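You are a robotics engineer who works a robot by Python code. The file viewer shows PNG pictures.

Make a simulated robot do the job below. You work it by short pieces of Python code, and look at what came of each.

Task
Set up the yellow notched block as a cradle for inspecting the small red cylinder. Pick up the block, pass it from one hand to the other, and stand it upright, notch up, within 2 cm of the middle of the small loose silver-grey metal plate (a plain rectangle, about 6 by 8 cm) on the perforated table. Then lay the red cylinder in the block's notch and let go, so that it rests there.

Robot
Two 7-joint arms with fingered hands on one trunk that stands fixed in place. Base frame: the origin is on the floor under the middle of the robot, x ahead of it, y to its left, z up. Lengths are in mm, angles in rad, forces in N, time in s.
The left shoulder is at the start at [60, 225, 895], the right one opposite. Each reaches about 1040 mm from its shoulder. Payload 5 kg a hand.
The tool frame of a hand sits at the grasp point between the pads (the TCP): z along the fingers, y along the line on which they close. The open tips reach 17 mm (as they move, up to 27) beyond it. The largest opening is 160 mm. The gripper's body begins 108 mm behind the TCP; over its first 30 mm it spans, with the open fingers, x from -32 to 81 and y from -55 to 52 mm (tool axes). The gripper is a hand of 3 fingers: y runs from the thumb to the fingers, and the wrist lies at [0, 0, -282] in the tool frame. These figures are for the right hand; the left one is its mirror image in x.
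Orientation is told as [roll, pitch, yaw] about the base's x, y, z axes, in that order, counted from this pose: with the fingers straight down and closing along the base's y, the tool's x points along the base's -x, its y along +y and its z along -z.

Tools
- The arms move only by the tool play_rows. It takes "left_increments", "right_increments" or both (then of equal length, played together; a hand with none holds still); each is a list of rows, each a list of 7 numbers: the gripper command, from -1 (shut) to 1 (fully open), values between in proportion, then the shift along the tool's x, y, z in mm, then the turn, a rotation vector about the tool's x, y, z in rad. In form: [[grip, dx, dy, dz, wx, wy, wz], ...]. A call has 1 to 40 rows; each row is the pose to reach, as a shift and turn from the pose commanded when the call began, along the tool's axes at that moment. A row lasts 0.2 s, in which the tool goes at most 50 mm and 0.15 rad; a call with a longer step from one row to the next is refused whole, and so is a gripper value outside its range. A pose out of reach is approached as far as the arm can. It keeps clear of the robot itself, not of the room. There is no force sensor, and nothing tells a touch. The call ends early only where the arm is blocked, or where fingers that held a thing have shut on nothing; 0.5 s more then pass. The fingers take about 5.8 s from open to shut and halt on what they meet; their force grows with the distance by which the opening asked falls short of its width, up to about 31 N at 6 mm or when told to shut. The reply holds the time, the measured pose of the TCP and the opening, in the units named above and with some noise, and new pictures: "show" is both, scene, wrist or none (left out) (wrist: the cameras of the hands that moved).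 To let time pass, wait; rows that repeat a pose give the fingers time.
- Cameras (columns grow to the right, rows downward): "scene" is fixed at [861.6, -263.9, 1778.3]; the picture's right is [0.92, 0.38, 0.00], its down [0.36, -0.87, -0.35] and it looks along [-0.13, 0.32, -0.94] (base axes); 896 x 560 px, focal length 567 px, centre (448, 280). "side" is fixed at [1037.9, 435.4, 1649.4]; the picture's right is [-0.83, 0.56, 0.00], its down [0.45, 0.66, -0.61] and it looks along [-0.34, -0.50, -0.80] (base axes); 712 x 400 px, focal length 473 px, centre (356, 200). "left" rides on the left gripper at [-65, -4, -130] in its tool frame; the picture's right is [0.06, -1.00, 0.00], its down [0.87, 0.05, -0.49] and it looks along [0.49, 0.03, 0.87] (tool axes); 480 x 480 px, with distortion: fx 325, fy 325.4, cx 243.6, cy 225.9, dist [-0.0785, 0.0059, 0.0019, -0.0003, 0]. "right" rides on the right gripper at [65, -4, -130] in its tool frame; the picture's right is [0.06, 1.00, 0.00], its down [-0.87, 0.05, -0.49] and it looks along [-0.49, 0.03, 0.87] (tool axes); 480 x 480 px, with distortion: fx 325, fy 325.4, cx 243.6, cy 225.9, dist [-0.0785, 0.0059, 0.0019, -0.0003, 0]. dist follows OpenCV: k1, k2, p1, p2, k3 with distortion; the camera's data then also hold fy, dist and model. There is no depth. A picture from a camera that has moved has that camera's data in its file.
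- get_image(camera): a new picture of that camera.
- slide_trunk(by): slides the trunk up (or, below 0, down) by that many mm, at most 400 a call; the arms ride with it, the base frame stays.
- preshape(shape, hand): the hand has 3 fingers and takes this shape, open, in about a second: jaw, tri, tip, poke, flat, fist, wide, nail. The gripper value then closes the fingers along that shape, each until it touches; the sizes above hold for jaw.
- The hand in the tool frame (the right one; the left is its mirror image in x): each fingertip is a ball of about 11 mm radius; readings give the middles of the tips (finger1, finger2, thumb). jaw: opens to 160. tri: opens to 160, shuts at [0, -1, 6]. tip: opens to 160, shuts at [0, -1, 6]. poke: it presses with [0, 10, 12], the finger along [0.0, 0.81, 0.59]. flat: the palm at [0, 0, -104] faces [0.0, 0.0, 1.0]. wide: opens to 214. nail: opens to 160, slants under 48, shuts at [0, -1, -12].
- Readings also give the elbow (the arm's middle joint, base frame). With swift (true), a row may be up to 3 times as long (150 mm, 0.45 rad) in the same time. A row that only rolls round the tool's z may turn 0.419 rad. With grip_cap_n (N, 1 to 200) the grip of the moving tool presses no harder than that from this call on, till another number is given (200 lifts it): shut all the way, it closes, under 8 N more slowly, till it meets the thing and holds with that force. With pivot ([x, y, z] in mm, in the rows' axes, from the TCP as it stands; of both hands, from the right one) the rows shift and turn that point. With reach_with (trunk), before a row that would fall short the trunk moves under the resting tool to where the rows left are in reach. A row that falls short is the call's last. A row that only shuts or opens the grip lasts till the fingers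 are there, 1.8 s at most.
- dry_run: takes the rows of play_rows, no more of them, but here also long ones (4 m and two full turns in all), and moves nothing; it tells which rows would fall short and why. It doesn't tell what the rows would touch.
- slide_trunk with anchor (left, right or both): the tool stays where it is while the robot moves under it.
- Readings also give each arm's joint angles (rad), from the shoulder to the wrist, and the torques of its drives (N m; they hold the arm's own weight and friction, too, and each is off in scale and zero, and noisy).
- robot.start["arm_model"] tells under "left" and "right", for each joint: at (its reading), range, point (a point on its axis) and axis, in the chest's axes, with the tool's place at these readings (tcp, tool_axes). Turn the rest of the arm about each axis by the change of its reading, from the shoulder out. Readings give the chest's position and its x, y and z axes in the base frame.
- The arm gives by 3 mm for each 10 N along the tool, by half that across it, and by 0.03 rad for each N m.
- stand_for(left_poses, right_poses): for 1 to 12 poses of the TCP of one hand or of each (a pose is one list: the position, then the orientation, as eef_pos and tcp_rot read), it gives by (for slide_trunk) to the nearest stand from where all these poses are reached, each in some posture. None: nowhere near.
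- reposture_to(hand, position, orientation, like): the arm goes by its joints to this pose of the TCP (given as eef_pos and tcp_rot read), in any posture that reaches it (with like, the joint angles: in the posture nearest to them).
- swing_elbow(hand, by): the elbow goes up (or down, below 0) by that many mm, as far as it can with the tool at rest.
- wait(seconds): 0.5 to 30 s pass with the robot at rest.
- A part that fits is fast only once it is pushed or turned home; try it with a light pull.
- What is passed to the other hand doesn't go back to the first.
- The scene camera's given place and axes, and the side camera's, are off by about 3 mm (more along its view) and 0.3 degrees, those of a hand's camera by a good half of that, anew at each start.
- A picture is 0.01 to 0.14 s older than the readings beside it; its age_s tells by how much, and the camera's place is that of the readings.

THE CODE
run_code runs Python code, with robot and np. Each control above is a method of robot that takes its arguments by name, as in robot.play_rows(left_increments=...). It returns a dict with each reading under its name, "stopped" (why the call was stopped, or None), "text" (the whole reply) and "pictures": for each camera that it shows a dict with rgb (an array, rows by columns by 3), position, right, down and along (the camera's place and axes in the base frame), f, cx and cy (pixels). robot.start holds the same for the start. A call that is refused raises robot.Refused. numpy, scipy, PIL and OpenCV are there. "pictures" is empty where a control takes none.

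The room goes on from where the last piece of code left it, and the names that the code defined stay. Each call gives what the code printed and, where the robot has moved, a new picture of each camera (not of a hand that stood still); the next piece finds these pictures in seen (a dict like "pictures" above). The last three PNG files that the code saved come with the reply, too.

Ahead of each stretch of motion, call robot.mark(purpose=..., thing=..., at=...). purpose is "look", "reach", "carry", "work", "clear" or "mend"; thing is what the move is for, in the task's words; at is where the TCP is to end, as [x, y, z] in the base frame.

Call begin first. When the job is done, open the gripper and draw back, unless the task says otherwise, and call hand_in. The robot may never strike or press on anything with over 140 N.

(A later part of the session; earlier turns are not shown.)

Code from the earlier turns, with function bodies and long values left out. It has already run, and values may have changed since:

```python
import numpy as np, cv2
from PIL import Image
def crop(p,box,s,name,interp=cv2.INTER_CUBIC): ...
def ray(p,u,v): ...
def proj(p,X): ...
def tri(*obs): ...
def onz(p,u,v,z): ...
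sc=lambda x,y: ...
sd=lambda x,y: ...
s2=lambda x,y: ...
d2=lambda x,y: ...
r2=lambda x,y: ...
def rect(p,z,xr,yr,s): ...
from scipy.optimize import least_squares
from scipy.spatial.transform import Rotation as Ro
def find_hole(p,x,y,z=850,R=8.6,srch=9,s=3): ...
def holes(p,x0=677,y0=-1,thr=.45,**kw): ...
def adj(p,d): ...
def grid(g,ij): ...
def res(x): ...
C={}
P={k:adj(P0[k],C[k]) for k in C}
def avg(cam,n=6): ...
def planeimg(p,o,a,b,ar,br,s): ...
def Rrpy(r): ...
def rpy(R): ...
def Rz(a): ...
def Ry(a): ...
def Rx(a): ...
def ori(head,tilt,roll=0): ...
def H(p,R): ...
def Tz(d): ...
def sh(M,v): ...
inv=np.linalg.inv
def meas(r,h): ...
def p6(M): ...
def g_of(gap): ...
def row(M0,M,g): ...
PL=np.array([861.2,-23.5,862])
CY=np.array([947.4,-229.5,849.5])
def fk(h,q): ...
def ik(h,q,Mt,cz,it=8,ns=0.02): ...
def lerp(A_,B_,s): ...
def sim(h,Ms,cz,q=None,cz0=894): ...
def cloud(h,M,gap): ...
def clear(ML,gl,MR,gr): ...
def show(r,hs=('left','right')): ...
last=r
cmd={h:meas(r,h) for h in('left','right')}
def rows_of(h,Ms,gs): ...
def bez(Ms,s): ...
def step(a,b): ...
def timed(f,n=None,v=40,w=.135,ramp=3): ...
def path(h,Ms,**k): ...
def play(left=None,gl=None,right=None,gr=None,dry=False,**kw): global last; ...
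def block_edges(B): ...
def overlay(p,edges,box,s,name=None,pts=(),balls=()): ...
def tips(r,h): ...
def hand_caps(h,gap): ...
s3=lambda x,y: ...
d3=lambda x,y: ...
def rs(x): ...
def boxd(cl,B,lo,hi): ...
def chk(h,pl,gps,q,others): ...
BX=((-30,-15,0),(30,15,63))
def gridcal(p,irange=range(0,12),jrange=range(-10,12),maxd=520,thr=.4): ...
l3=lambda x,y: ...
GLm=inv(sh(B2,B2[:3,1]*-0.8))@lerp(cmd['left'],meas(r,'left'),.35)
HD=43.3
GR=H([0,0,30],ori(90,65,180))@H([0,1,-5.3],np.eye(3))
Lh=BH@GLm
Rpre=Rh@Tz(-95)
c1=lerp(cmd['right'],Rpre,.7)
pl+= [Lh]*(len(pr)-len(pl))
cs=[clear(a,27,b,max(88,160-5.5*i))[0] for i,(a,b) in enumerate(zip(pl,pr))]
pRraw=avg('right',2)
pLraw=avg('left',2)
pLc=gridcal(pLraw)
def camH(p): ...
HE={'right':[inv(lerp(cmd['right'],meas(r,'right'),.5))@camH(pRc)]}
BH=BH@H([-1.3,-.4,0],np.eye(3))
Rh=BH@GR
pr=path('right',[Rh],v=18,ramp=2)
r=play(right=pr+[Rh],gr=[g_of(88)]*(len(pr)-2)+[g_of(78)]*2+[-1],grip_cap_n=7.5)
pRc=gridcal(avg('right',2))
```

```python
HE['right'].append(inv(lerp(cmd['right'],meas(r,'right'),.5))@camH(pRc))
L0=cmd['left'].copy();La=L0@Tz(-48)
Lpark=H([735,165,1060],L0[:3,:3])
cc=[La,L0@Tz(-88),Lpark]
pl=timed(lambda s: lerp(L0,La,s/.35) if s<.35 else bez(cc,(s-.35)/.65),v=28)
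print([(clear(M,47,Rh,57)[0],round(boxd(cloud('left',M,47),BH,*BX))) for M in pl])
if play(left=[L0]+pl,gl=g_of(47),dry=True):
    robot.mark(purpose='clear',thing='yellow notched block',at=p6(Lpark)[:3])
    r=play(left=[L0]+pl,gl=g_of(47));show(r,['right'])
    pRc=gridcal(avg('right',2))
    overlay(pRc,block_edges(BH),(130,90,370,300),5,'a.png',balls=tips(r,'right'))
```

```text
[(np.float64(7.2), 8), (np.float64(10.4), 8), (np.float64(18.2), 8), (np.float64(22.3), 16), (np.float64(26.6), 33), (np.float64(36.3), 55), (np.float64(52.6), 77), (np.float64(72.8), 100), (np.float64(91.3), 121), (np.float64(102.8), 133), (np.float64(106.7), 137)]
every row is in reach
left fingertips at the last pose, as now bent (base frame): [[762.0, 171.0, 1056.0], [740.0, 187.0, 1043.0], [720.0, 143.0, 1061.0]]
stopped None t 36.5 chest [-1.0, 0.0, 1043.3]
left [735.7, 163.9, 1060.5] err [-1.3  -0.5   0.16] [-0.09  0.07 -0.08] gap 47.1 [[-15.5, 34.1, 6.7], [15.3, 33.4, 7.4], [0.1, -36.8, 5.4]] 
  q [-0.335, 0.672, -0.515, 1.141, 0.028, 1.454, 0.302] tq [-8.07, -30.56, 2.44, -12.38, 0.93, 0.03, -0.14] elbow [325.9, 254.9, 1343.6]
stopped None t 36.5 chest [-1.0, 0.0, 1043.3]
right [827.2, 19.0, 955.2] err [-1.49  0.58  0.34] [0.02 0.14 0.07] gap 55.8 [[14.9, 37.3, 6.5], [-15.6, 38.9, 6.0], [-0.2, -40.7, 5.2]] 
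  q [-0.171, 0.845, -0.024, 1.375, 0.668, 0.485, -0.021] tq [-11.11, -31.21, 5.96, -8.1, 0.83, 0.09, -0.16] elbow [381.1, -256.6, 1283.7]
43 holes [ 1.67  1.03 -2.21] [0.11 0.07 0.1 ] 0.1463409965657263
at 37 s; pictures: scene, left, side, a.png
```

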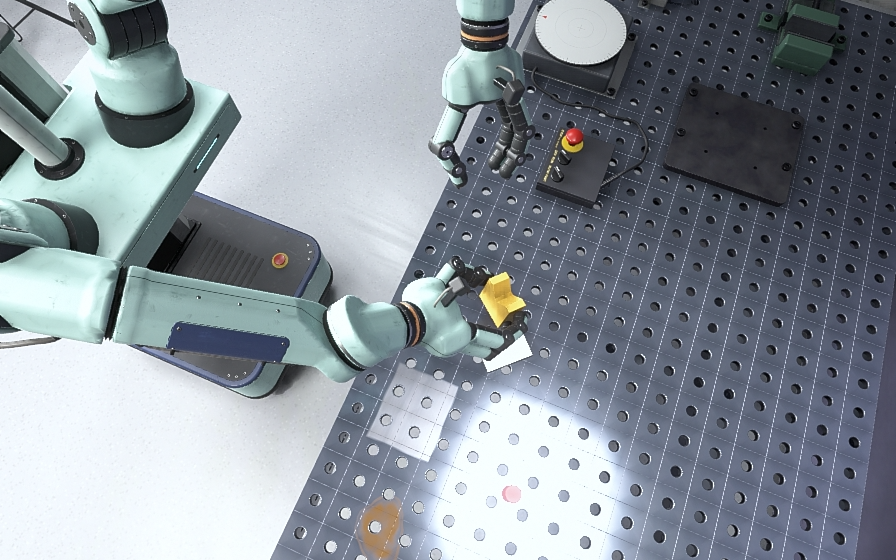

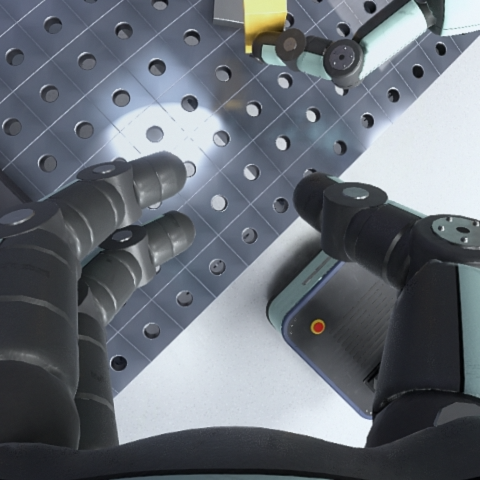

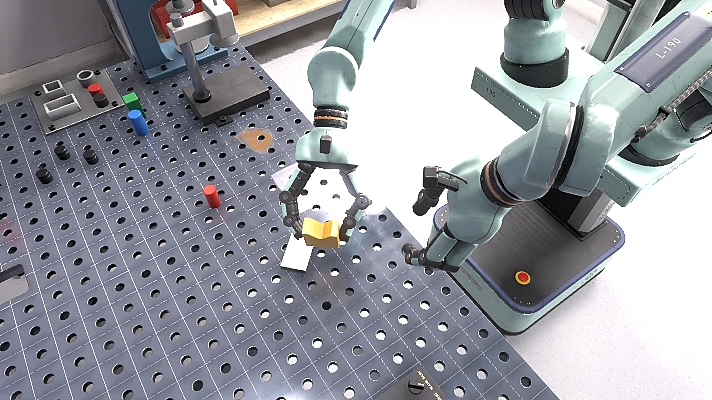

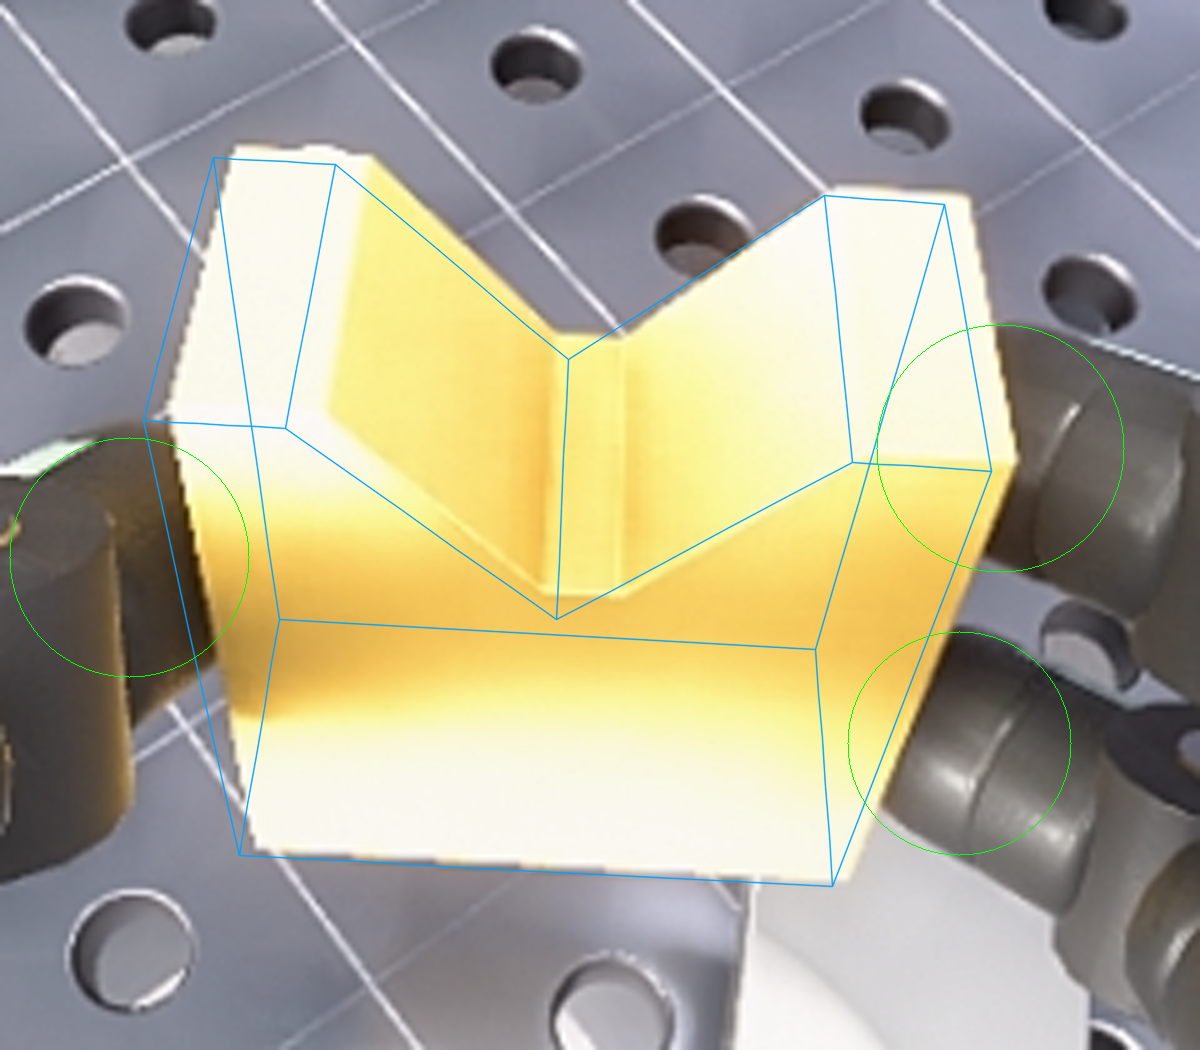

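```python
r3=lambda x,y:(pRc,130+x/5-.5,90+y/5-.5)
obs=[(r3(236,146),(-30,15,1)),(r3(969,196),(30,15,1)),(r3(1016,463),(30,-15,1)),(r3(170,407),(-30,-15,1)),(r3(256,848),(-30,-15,0)),(r3(848,882),(30,-15,0))]
def rs6(x):
    B=BH@H(x[:3],Ro.from_rotvec(x[3:6]).as_matrix())
    return np.r_[np.concatenate([proj(o[0],(B@[X[0],X[1],X[2]*x[6],1])[:3])[0]-o[1:] for o,X in obs])/.4,x[:3]/2,x[3:6]/.02,(x[6]-61.3)/.7]
f=least_squares(rs6,np.r_[np.zeros(6),61.3]);print(f.x[:3],np.degrees(f.x[3:6]),f.x[6],np.abs(f.fun[:12]).max()*.4)
Bn=BH@H(f.x[:3],Ro.from_rotvec(f.x[3:6]).as_matrix());BHt=f.x[6]
def onplane(o,B,ax,val):
    c,d=ray(*o);c=(inv(B)@np.r_[c,1])[:3];d=B[:3,:3].T@d;return c+d*(val-c[ax])/d[ax]
for xy in((326,413),(543,590),(621,596),(858,457)): print(onplane(r3(*xy),Bn,1,-15))
for xy in((372,156),(554,332),(627,337),(832,188)): print(onplane(r3(*xy),Bn,1,15))
BinCam=inv(camH(pRc))@Bn
GRm=inv(Bn)@cmd['right']
BP=H(PL,Rz(HD-90));Rpl=BP@GRm
Rab=sh(Rpl,[0,0,10])
pr=path('right',[sh(Rpl,[0,0,45]),Rab],v=18,w=.07,ramp=2);print(len(pr))
chk('right',pr+[Rpl],[57]*40,np.array(last['right_joint angles']),[])
if play(right=pr+[Rpl],gr=-1,dry=True):
    robot.mark(purpose='carry',thing='yellow notched block',at=p6(Rpl)[:3])
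    r=play(right=pr,gr=-1)
    pRc=gridcal(avg('right',2));Bn=camH(pRc)@BinCam;print(inv(BP)@Bn)
    def plate_edges(z0=850,z1=862):
        M=H([PL[0],PL[1],0],Rz(HD));c=[(-40,-25),(40,-25),(40,25),(-40,25)];E=[]
        for i in range(4):
            a,b=c[i],c[(i+1)%4]
            E+=[((*a,z1),(*b,z1)),((*a,z0),(*b,z0)),((*a,z0),(*a,z1))]
        return [((M@[*a,1])[:3],(M@[*b,1])[:3]) for a,b in E]
    overlay(pRc,block_edges(Bn)+plate_edges(),(130,90,370,350),4.5,'a.png')
    overlay(adj(avg('side',2),C['side']),block_edges(Bn)+plate_edges(),(250,195,350,285),10,'b.png')
```

```text
[1.64 0.71 0.21] [ 0.05  0.18 -0.21] 61.70115958421715 0.230234365844467
[-18.93 -15.    62.04]
[ -2.96 -15.    43.88]
[  3.23 -15.    43.73]
[ 18.66 -15.    61.1 ]
[-18.99  15.    61.49]
[-3.26 15.   43.7 ]
[ 3.34 15.   43.68]
[18.72 15.   61.48]
7
[829.  17. 955.] [] tab 78 [-0.15  0.85 -0.    1.38  0.69  0.46 -0.04] 0.0
[835.   8. 951.] [] tab 74 [-0.07  0.85  0.1   1.41  0.76  0.39 -0.12] 0.0
[843.  -4. 944.] [] tab 67 [ 0.06  0.87  0.26  1.44  0.85  0.29 -0.25] 0.0
[850. -16. 934.] [] tab 57 [ 0.21  0.93  0.45  1.46  0.93  0.18 -0.39] 0.0
[855. -24. 920.] [] tab 43 [ 0.34  1.    0.62  1.47  0.96  0.08 -0.49] 0.0
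[857. -27. 908.] [] tab 31 [ 0.39  1.05  0.7   1.47  0.95  0.03 -0.53] 0.0
[857. -27. 904.] [] tab 26 [ 0.4   1.06  0.71  1.47  0.94  0.03 -0.53] 0.0
[857. -27. 894.] [] tab 16 [ 0.42  1.09  0.73  1.47  0.93  0.01 -0.54] 0.0
every row is in reach
right fingertips at the last pose, as now bent (base frame): [[890.0, -46.0, 905.0], [881.0, -55.0, 878.0], [831.0, 6.0, 891.0]]
stopped None t 38.4 chest [-1.0, -0.1, 1043.3]
right [856.1, -27.5, 902.8] err [-1.53  0.12 -0.35] [ 0.2   0.02 -0.11] gap 55.8 [[14.9, 37.3, 6.5], [-15.6, 38.9, 6.0], [-0.2, -40.7, 5.2]] 
  q [0.403, 1.065, 0.707, 1.477, 0.915, 0.031, -0.508] tq [-10.94, -30.5, 12.85, -3.61, 0.18, 0.94, -0.13] elbow [404.2, -397.5, 1160.3]
49 holes [-0.18 -0.1  -1.78] [ 0.15 -0.07  0.12] 0.11065370368463334
[[ 1.   -0.   -0.   -1.03]
 [ 0.    1.   -0.   -0.17]
 [ 0.    0.    1.    8.75]
 [ 0.    0.    0.    1.  ]]
at 38 s; pictures: scene, right, side, a.png, b.png
```

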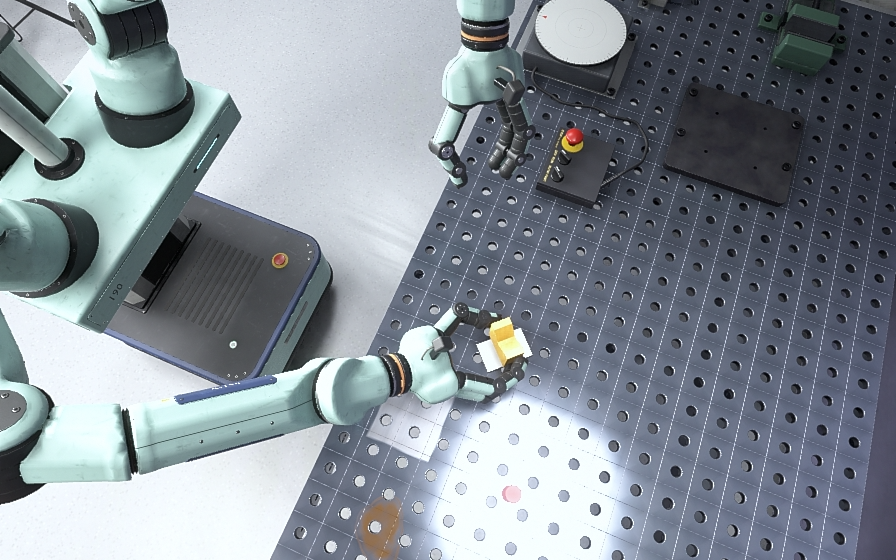

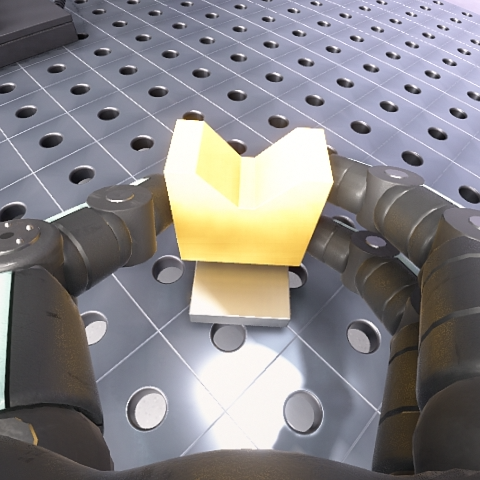

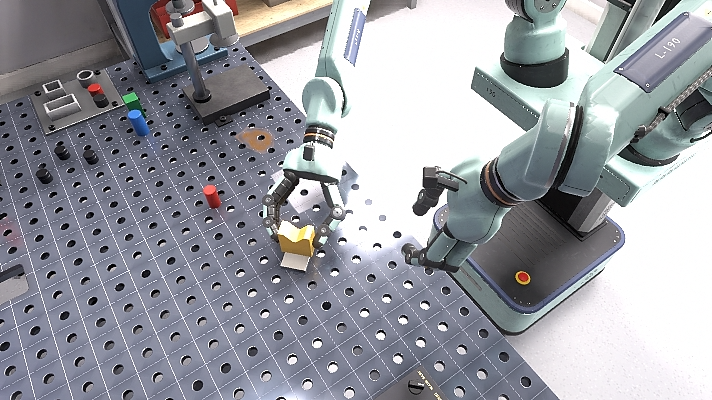

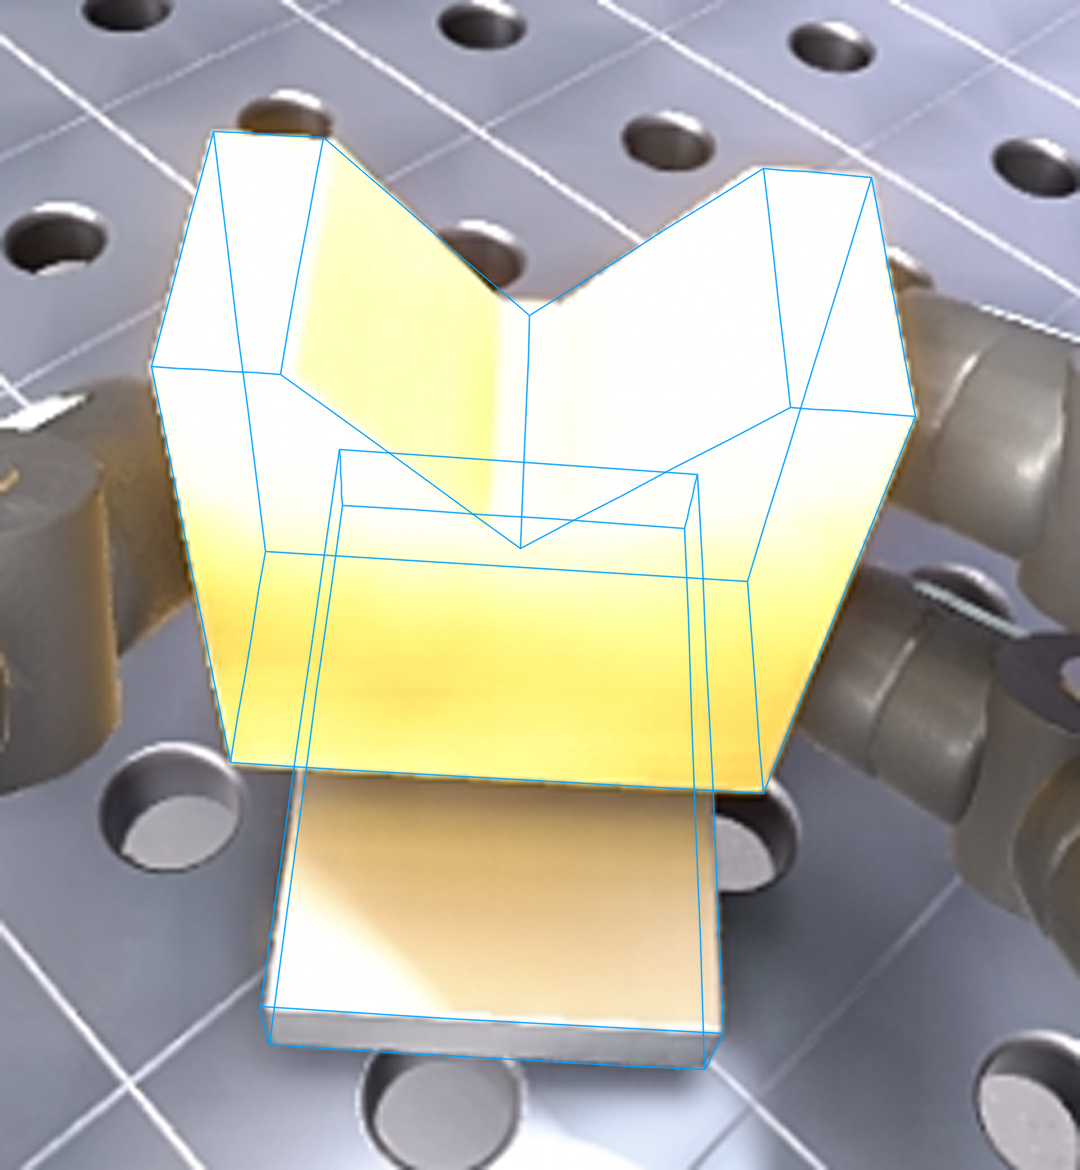

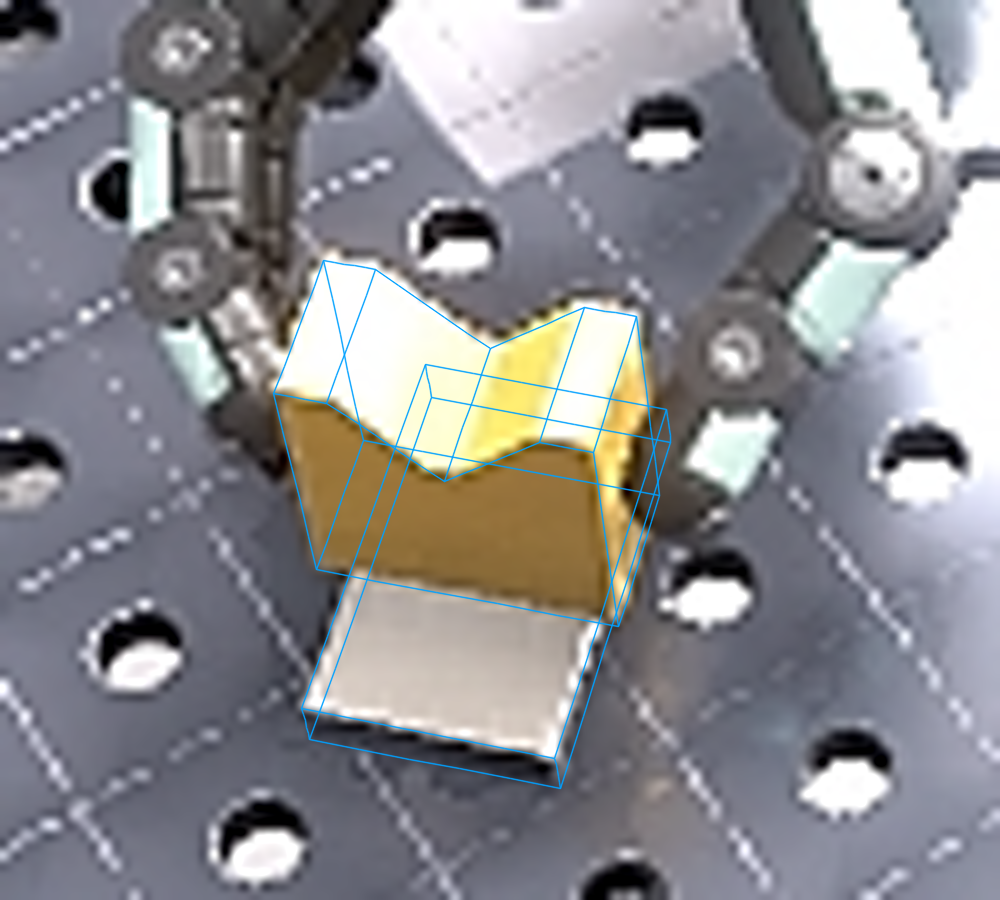

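```python
HE['right'].append(inv(lerp(cmd['right'],meas(r,'right'),.5))@camH(pRc))
Rdown=sh(cmd['right'],BP[:3,0]*1.0+[0,0,-9.8])
robot.mark(purpose='carry',thing='yellow notched block',at=p6(Rdown)[:3])
r=play(right=path('right',[Rdown],v=4,ramp=1.5),gr=-1)
pRc=gridcal(avg('right',2));Bn=camH(pRc)@BinCam;print(inv(BP)@Bn)
overlay(pRc,block_edges(Bn)+plate_edges(),(130,90,370,350),4.5,'a.png')
print([onz(P['side'],*uv,850) for uv in((204,125),(270,98),(141,133))])
al=65;HC=25
def Cpick(c,h=HC): return H(c+[0,0,32]-Rz(h)[:,0]*1.5,ori(h,al,180))@H([0,1,-6.3],np.eye(3))
Cp=Cpick(CY);Cpre=Cp@Tz(-60)
R0_=cmd['right'].copy();Ra=R0_@Tz(-42)
c2=Cpre@Tz(-45)
cc=[Ra,R0_@Tz(-125),c2,Cpre]
pr=timed(lambda s: lerp(R0_,Ra,s/.15) if s<.15 else bez(cc,(s-.15)/.85),v=32)
gs=[82]*(len(pr)-6)+[50]*6
CX=((-12,-12,0),(12,12,50))
q=chk('right',pr+[Cp],gs+[50],np.array(last['right_joint angles']),[(BP,*BX),(H(CY,Rz(HC)),*CX)])
def flip(s,p): return H(p,ori(HC+(HD-HC)*s,al+(90-2*al)*s,180-180*s))
fl=[flip(s,(1-s)*np.array([930,-230,940])+s*np.array([858,-26,965])) for s in np.linspace(0,1,10)]+[flip(1,[858,-26,940])]
chk('right',fl,[24]*20,q,[])
play(right=pr+[Cp]+fl,gr=0,dry=True)
```

```text
stopped None t 39.5 chest [-1.0, 0.0, 1043.3]
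right [855.8, -28.1, 893.0] err [-1.79 -0.65 -0.92] [ 0.38  0.08 -0.08] gap 55.8 [[14.9, 37.3, 6.5], [-15.6, 38.9, 6.0], [-0.2, -40.7, 5.2]] 
  q [0.415, 1.087, 0.721, 1.47, 0.904, 0.026, -0.518] tq [-11.41, -31.5, 12.43, -3.78, 0.19, 0.89, -0.13] elbow [409.3, -398.1, 1153.1]
46 holes [ 0.53  0.56 -1.57] [ 0.24 -0.04  0.22] 0.10516780039486662
[[ 1.   -0.   -0.    0.03]
 [ 0.    1.   -0.   -0.07]
 [ 0.    0.    1.   -0.94]
 [ 0.    0.    0.    1.  ]]
[array([ 869.96, -465.39,  850.  ]), array([ 691.38, -462.13,  850.  ]), array([1005.28, -525.06,  850.  ])]
[854. -30. 896.] [10, 111] tab 19 [ 0.43  1.08  0.73  1.48  0.9   0.01 -0.52] 0.0
[845. -39. 902.] [10, 110] tab 25 [ 0.46  1.06  0.76  1.53  0.9  -0.   -0.51] 0.0
[829. -54. 913.] [16, 112] tab 35 [ 0.52  1.02  0.8   1.6   0.9  -0.02 -0.51] 0.0
[815. -77. 923.] [41, 108] tab 45 [ 0.58  0.98  0.84  1.66  0.9  -0.03 -0.51] 0.0
[ 811. -105.  929.] [59, 97] tab 51 [ 0.64  0.96  0.86  1.69  0.9  -0.04 -0.5 ] 0.0
[ 814. -134.  931.] [75, 86] tab 54 [ 0.69  0.94  0.88  1.7   0.9  -0.04 -0.49] 0.0
[ 820. -162.  932.] [87, 74] tab 54 [ 0.72  0.93  0.89  1.69  0.9  -0.05 -0.49] 0.0
[ 830. -189.  931.] [104, 73] tab 53 [ 0.74  0.93  0.89  1.67  0.9  -0.05 -0.48] 0.0
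[ 842. -215.  928.] [120, 62] tab 50 [ 0.75  0.94  0.88  1.63  0.9  -0.06 -0.47] 0.0
[ 858. -238.  923.] [138, 57] tab 45 [ 0.75  0.95  0.86  1.58  0.9  -0.06 -0.46] 0.0
[ 875. -254.  917.] [151, 49] tab 39 [ 0.72  0.97  0.83  1.52  0.91 -0.05 -0.46] 0.0
[ 888. -258.  912.] [154, 42] tab 34 [ 0.69  0.99  0.8   1.47  0.91 -0.04 -0.45] 0.0
[ 892. -256.  910.] [152, 38] tab 32 [ 0.68  1.    0.78  1.45  0.91 -0.03 -0.45] 0.0
[ 941. -233.  884.] [124, 13] tab 6 [ 0.5   1.08  0.6   1.23  0.93  0.08 -0.44] 0.0
[ 930. -230.  940.] [] tab 62 [ 0.44  0.94  0.51  1.3   0.96  0.11 -0.36] 0.0
[ 922. -207.  943.] [] tab 71 [ 0.28  0.89  0.29  1.29  0.78  0.21 -0.44] 0.0
[ 914. -185.  946.] [] tab 68 [ 0.15  0.87  0.14  1.26  0.58  0.31 -0.55] 0.0
[ 906. -162.  948.] [] tab 67 [ 0.06  0.86  0.05  1.22  0.37  0.41 -0.69] 0.0
[ 898. -139.  951.] [] tab 68 [-0.    0.87  0.01  1.17  0.17  0.51 -0.88] 0.0
[ 890. -117.  954.] [] tab 72 [-0.05  0.89  0.01  1.11 -0.02  0.64 -1.11] 0.0
[882. -94. 957.] [] tab 78 [-0.08  0.92  0.04  1.03 -0.19  0.78 -1.38] 0.0
[874. -71. 959.] [] tab 85 [-0.12  0.97  0.07  0.93 -0.35  0.93 -1.69] 0.0
[866. -49. 962.] [] tab 92 [-0.15  1.03  0.11  0.8  -0.49  1.11 -2.04] 0.0
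[858. -26. 965.] [] tab 91 [-0.2   1.11  0.13  0.63 -0.62  1.32 -2.44] 0.0
[858. -26. 940.] [] tab 66 [-0.18  1.11  0.15  0.69 -0.62  1.24 -2.4 ] 0.0
every row is in reach
right fingertips at the last pose, as now bent (base frame): [[822.0, -6.0, 928.0], [842.0, 13.0, 941.0], [886.0, -54.0, 935.0]]
at 40 s; pictures: scene, right, side, a.png
```

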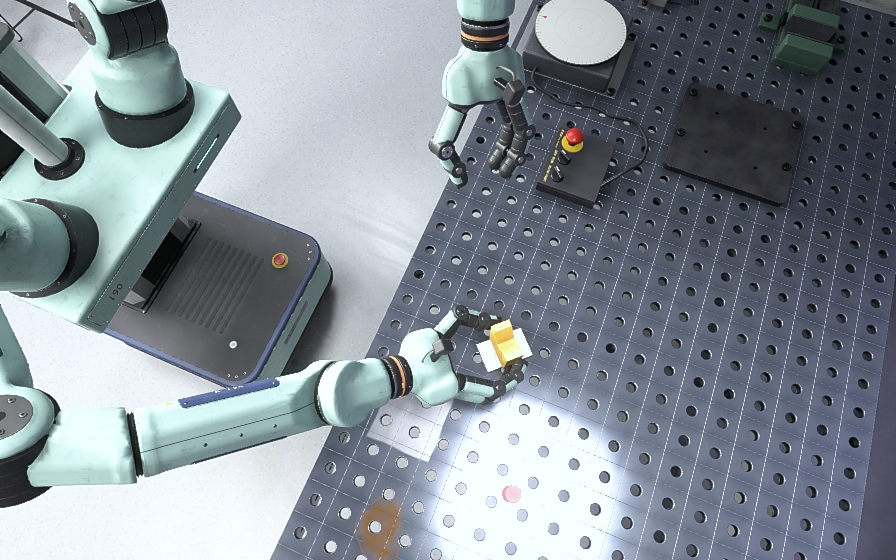

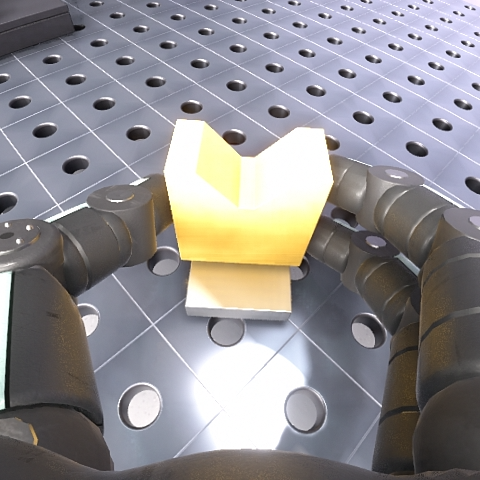

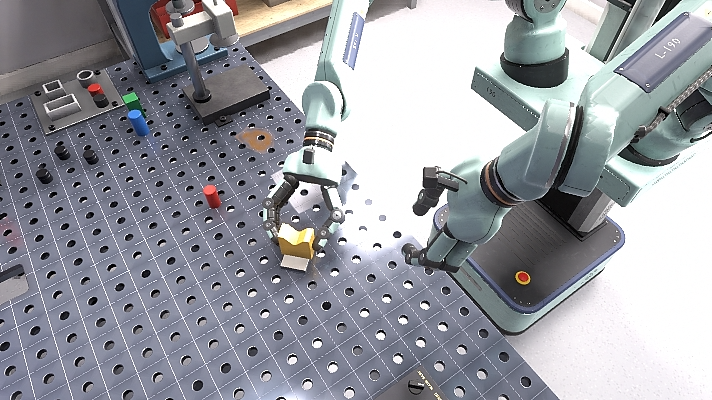

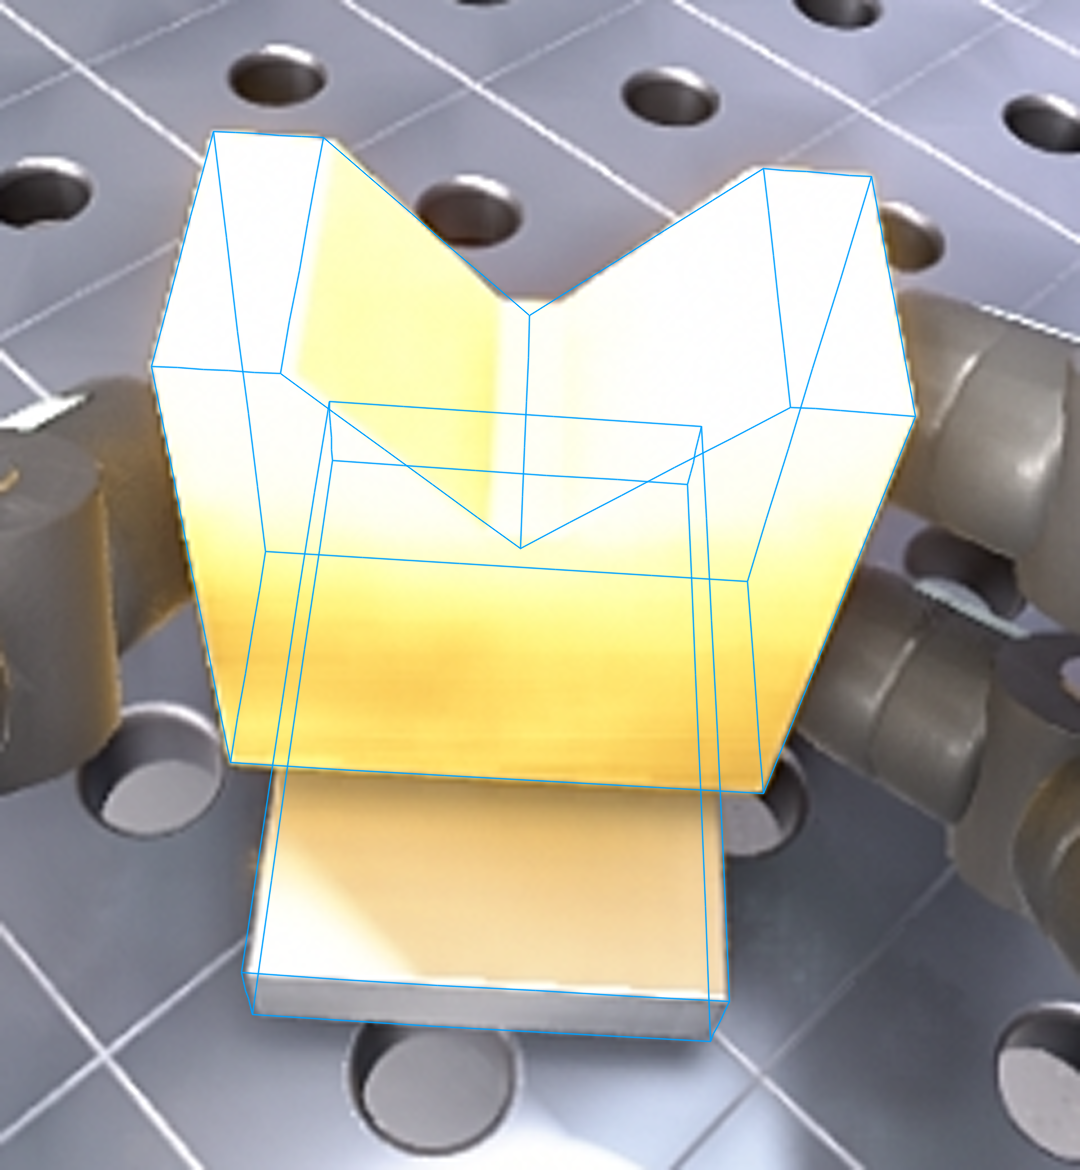

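```python
HE['right'].append(inv(lerp(cmd['right'],meas(r,'right'),.6))@camH(pRc))
robot.mark(purpose='clear',thing='yellow notched block',at=p6(R0_)[:3])
r=play(right=[R0_],gr=g_of(84))
if r['right_finger_gap']>76:
    robot.mark(purpose='reach',thing='small red cylinder',at=p6(Cp)[:3])
    gs=[84]*(len(pr)-8)+[50]*8
    r=play(right=pr,gr=[g_of(g_) for g_ in gs])
    pRc=gridcal(avg('right',3))
    def cyl_edges(c,a,R=12,L=50):
        a=np.array(a,float);a/=np.linalg.norm(a);u=np.cross(a,[.3,.5,.7]);u/=np.linalg.norm(u);v=np.cross(a,u);E=[]
        t=np.linspace(0,2*np.pi,33)
        for s in(0,L):
            pts=[c+a*s+R*(np.cos(x)*u+np.sin(x)*v) for x in t];E+=list(zip(pts[:-1],pts[1:]))
        return E
    overlay(pRc,cyl_edges(CY,[0,0,1]),(150,70,350,270),5,'a.png',balls=tips(r,'right'))
    BPf=sh(BP,[0,0,-1])
    A={k:adj(avg(k,3),C[k]) for k in('scene','side')}
    Image.fromarray(np.hstack([overlay(A['scene'],block_edges(BPf)+plate_edges(),(470,310,540,380),8),overlay(A['side'],block_edges(BPf)+plate_edges(),(262,210,332,280),8)])).save('b.png')
```

```text
stopped None t 41.1 chest [-1.1, 0.0, 1043.3]
right [855.7, -28.2, 893.2] err [-1.67 -0.64 -1.13] [ 0.38  0.08 -0.08] gap 83.1 [[15.5, 51.3, 5.9], [-15.0, 52.0, 6.0], [0.0, -54.8, 5.2]] 
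  q [0.415, 1.087, 0.721, 1.47, 0.904, 0.026, -0.517] tq [-11.26, -30.63, 12.33, -3.48, 0.19, 0.81, -0.11] elbow [409.3, -398.1, 1153.1]
stopped None t 44.1 chest [-1.0, -0.1, 1043.3]
right [892.8, -256.2, 907.3] err [-1.67  0.12  1.68] [ 0.07  0.03 -0.03] gap 49.5 [[15.6, 35.7, 6.2], [-14.2, 35.1, 5.0], [0.3, -36.7, 5.2]] 
  q [0.679, 0.995, 0.778, 1.452, 0.89, -0.026, -0.433] tq [-10.04, -30.84, 12.65, -3.52, 0.12, 0.69, -0.14] elbow [349.0, -478.8, 1157.8]
52 holes [ 0.5   0.22 -2.93] [ 0.05 -0.08  0.16] 0.1250182788609635
at 44 s; pictures: scene, right, side, a.png, b.png
```

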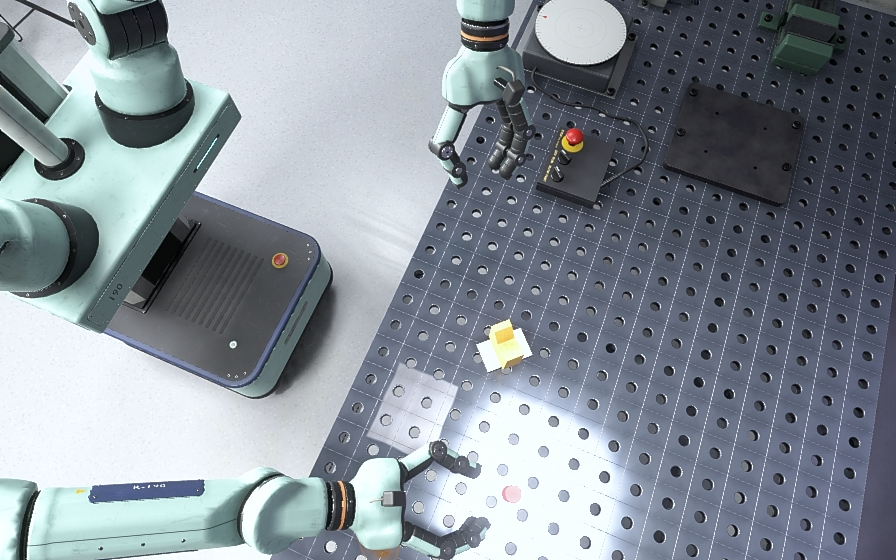

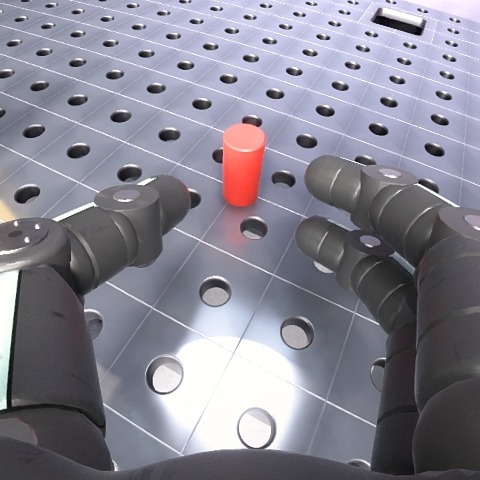

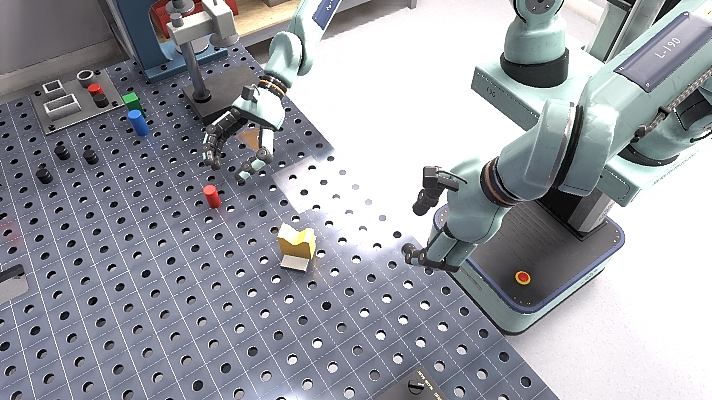

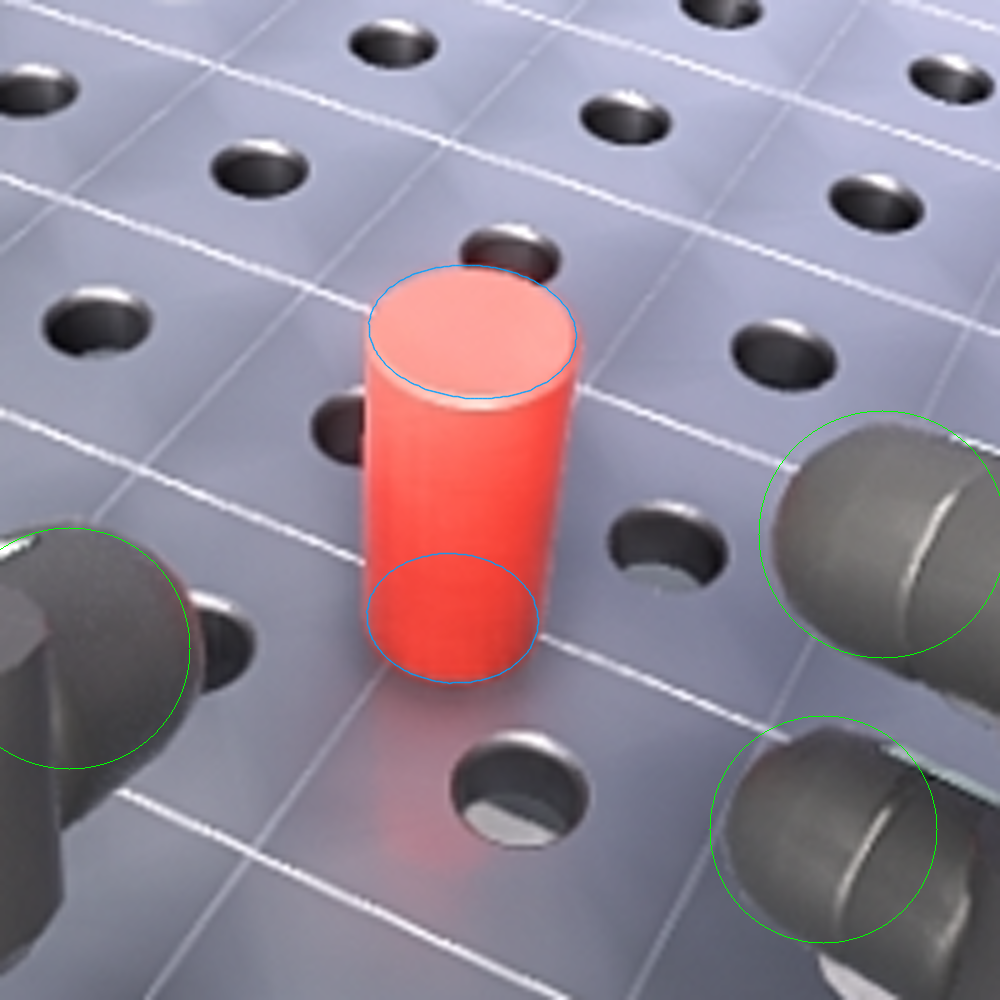

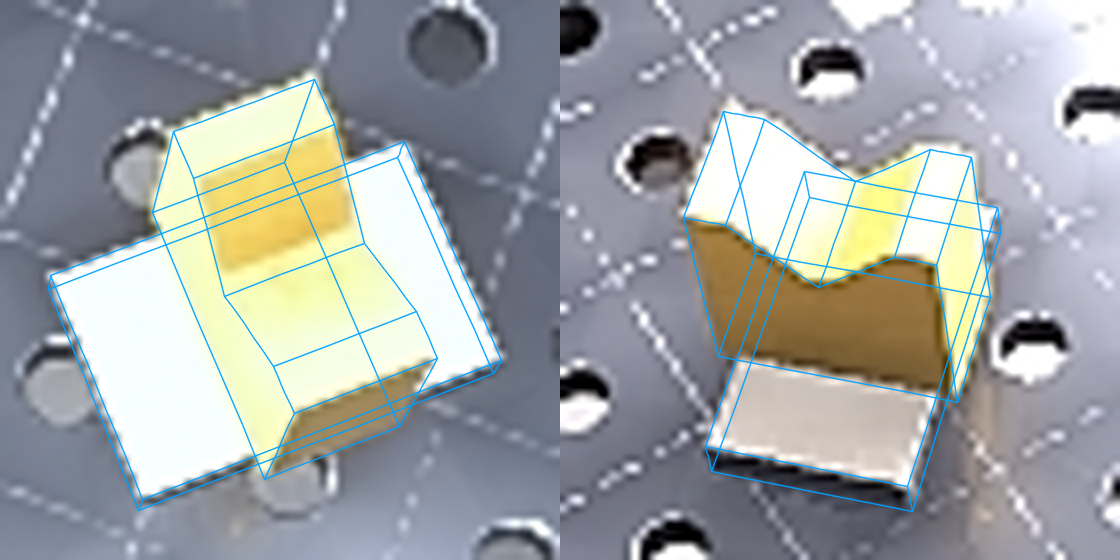

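```python
Mtrue=meas(r,'right')@H([-.7,.3,0],np.eye(3))
HE['right'].append(inv(Mtrue)@camH(pRc));print(np.array([h[:3,3] for h in HE['right']]))
HEr=H(np.mean([h[:3,3] for h in HE['right']],0)*.4+.6*HE['right'][-1][:3,3],Ro.from_matrix([h[:3,:3] for h in HE['right']]).mean().as_matrix())
Mtrue=camH(pRc)@inv(HEr);print(inv(cmd['right'])@Mtrue)
cmd['right'][:3,3]=Mtrue[:3,3]
CY=np.array([947.3,-229.6,849.0])
Cp=H(CY+[0,0,32]-Rz(HC)[:,0]*1.2,ori(HC,al,180))@Tz(-6.2)
pr=path('right',[Cp],v=15,ramp=2)
robot.mark(purpose='reach',thing='small red cylinder',at=p6(Cp)[:3])
r=play(right=pr,gr=g_of(42))
pRc=gridcal(avg('right',2));Mtrue=camH(pRc)@inv(HEr);E=inv(Cp)@Mtrue;print(E[:3,3])
overlay(pRc,cyl_edges(CY,[0,0,1],12.5),(150,100,350,300),5,'a.png',balls=tips(r,'right'))
if np.abs(E[:3,3]).max()<1.5:
    r=play(right=[Cp],gr=-1,grip_cap_n=5)
    pRc=gridcal(avg('right',2));Mtrue=camH(pRc)@inv(HEr)
    overlay(pRc,cyl_edges(CY,[0,0,1],12.5),(150,100,350,300),5,'b.png',balls=tips(r,'right'))
```

```text
[[  64.43   -3.89 -129.03]
 [  64.7    -3.73 -128.86]
 [  62.54   -4.14 -128.45]
 [  63.06   -3.73 -127.99]
 [  64.98   -3.74 -129.36]]
[[ 1.    0.   -0.   -2.12]
 [-0.    1.   -0.    0.49]
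 [ 0.    0.    1.    1.35]
 [ 0.    0.    0.    1.  ]]
stopped None t 45.7 chest [-1.1, 0.0, 1043.3]
right [939.0, -231.8, 885.3] err [ 0.83 -1.51 -2.19] [ 0.05  0.03 -0.08] gap 43.1 [[15.1, 30.8, 6.1], [-15.1, 31.8, 6.6], [-0.9, -32.4, 5.6]] 
  q [0.508, 1.073, 0.616, 1.25, 0.894, 0.061, -0.403] tq [-10.73, -33.23, 11.43, -4.37, 0.38, 0.58, -0.13] elbow [393.3, -431.0, 1141.9]
41 holes [ 1.66 -0.19 -1.84] [ 0.13 -0.06  0.11] 0.12002629277009191
[-0.04 -1.54 -1.81]
at 46 s; pictures: scene, right, side, a.png
```

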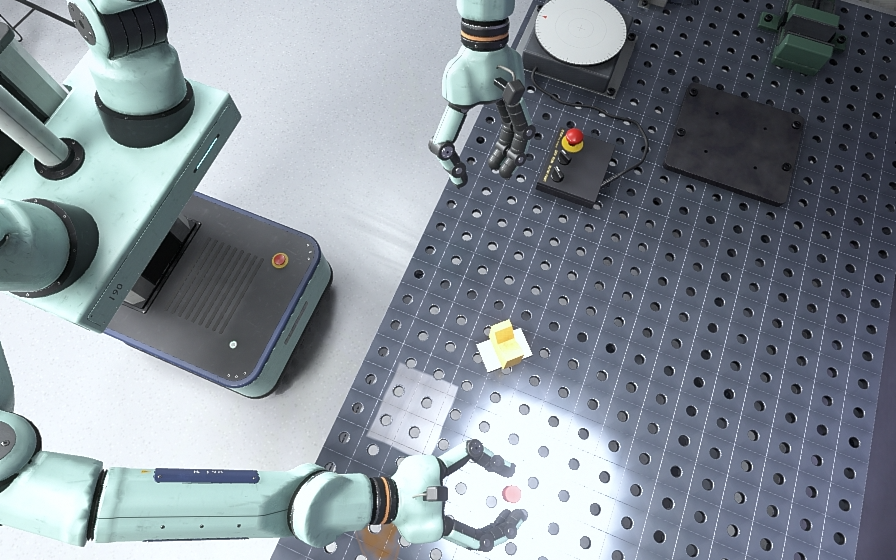

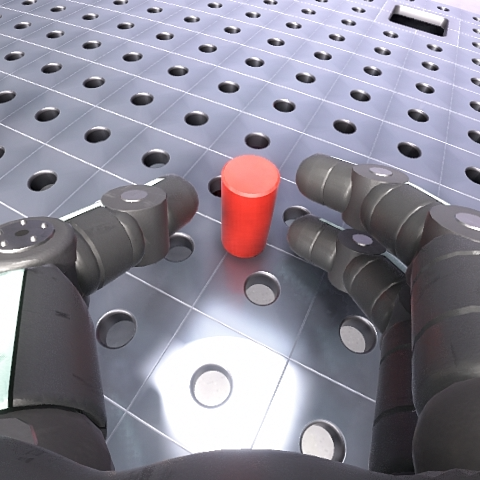

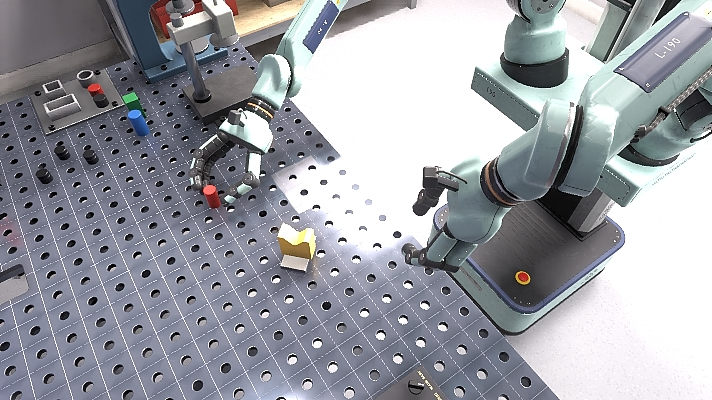

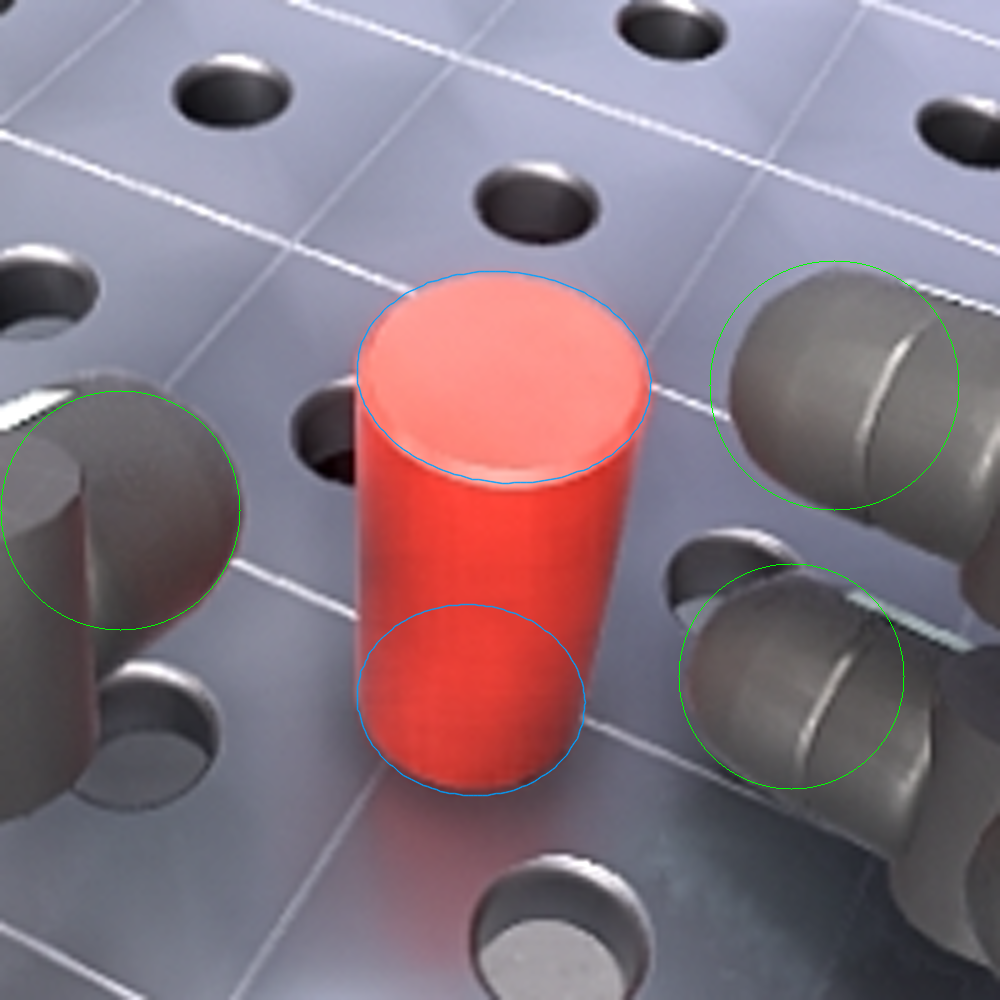

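```python
cmd['right'][:3,3]=Mtrue[:3,3]
Cp2=Cp@H([0,-.4,0],np.eye(3))
r=play(right=[Cp2,Cp2],gr=-1,grip_cap_n=5)
pRc=gridcal(avg('right',2));Mtrue=camH(pRc)@inv(HEr);print((inv(Cp)@Mtrue)[:3,3])
overlay(pRc,cyl_edges(CY,[0,0,1],12.5),(150,100,350,300),5,'b.png',balls=tips(r,'right'))
```

```text
stopped None t 46.5 chest [-1.0, 0.0, 1043.3]
right [941.0, -232.1, 885.8] err [ 2.    0.   -0.87] [ 0.05  0.03 -0.08] gap 26.0 [[14.9, 22.9, 6.2], [-14.7, 23.8, 5.6], [0.0, -24.6, 5.3]] 
  q [0.499, 1.073, 0.602, 1.237, 0.894, 0.072, -0.4] tq [-11.19, -33.34, 11.35, -4.51, 0.32, 0.6, -0.14] elbow [392.5, -427.3, 1146.5]
40 holes [ 0.93 -0.8  -3.33] [ 0.02 -0.02  0.21] 0.12447326121103686
[ 0.82 -0.12  0.04]
at 47 s; pictures: scene, right, side, b.png
```

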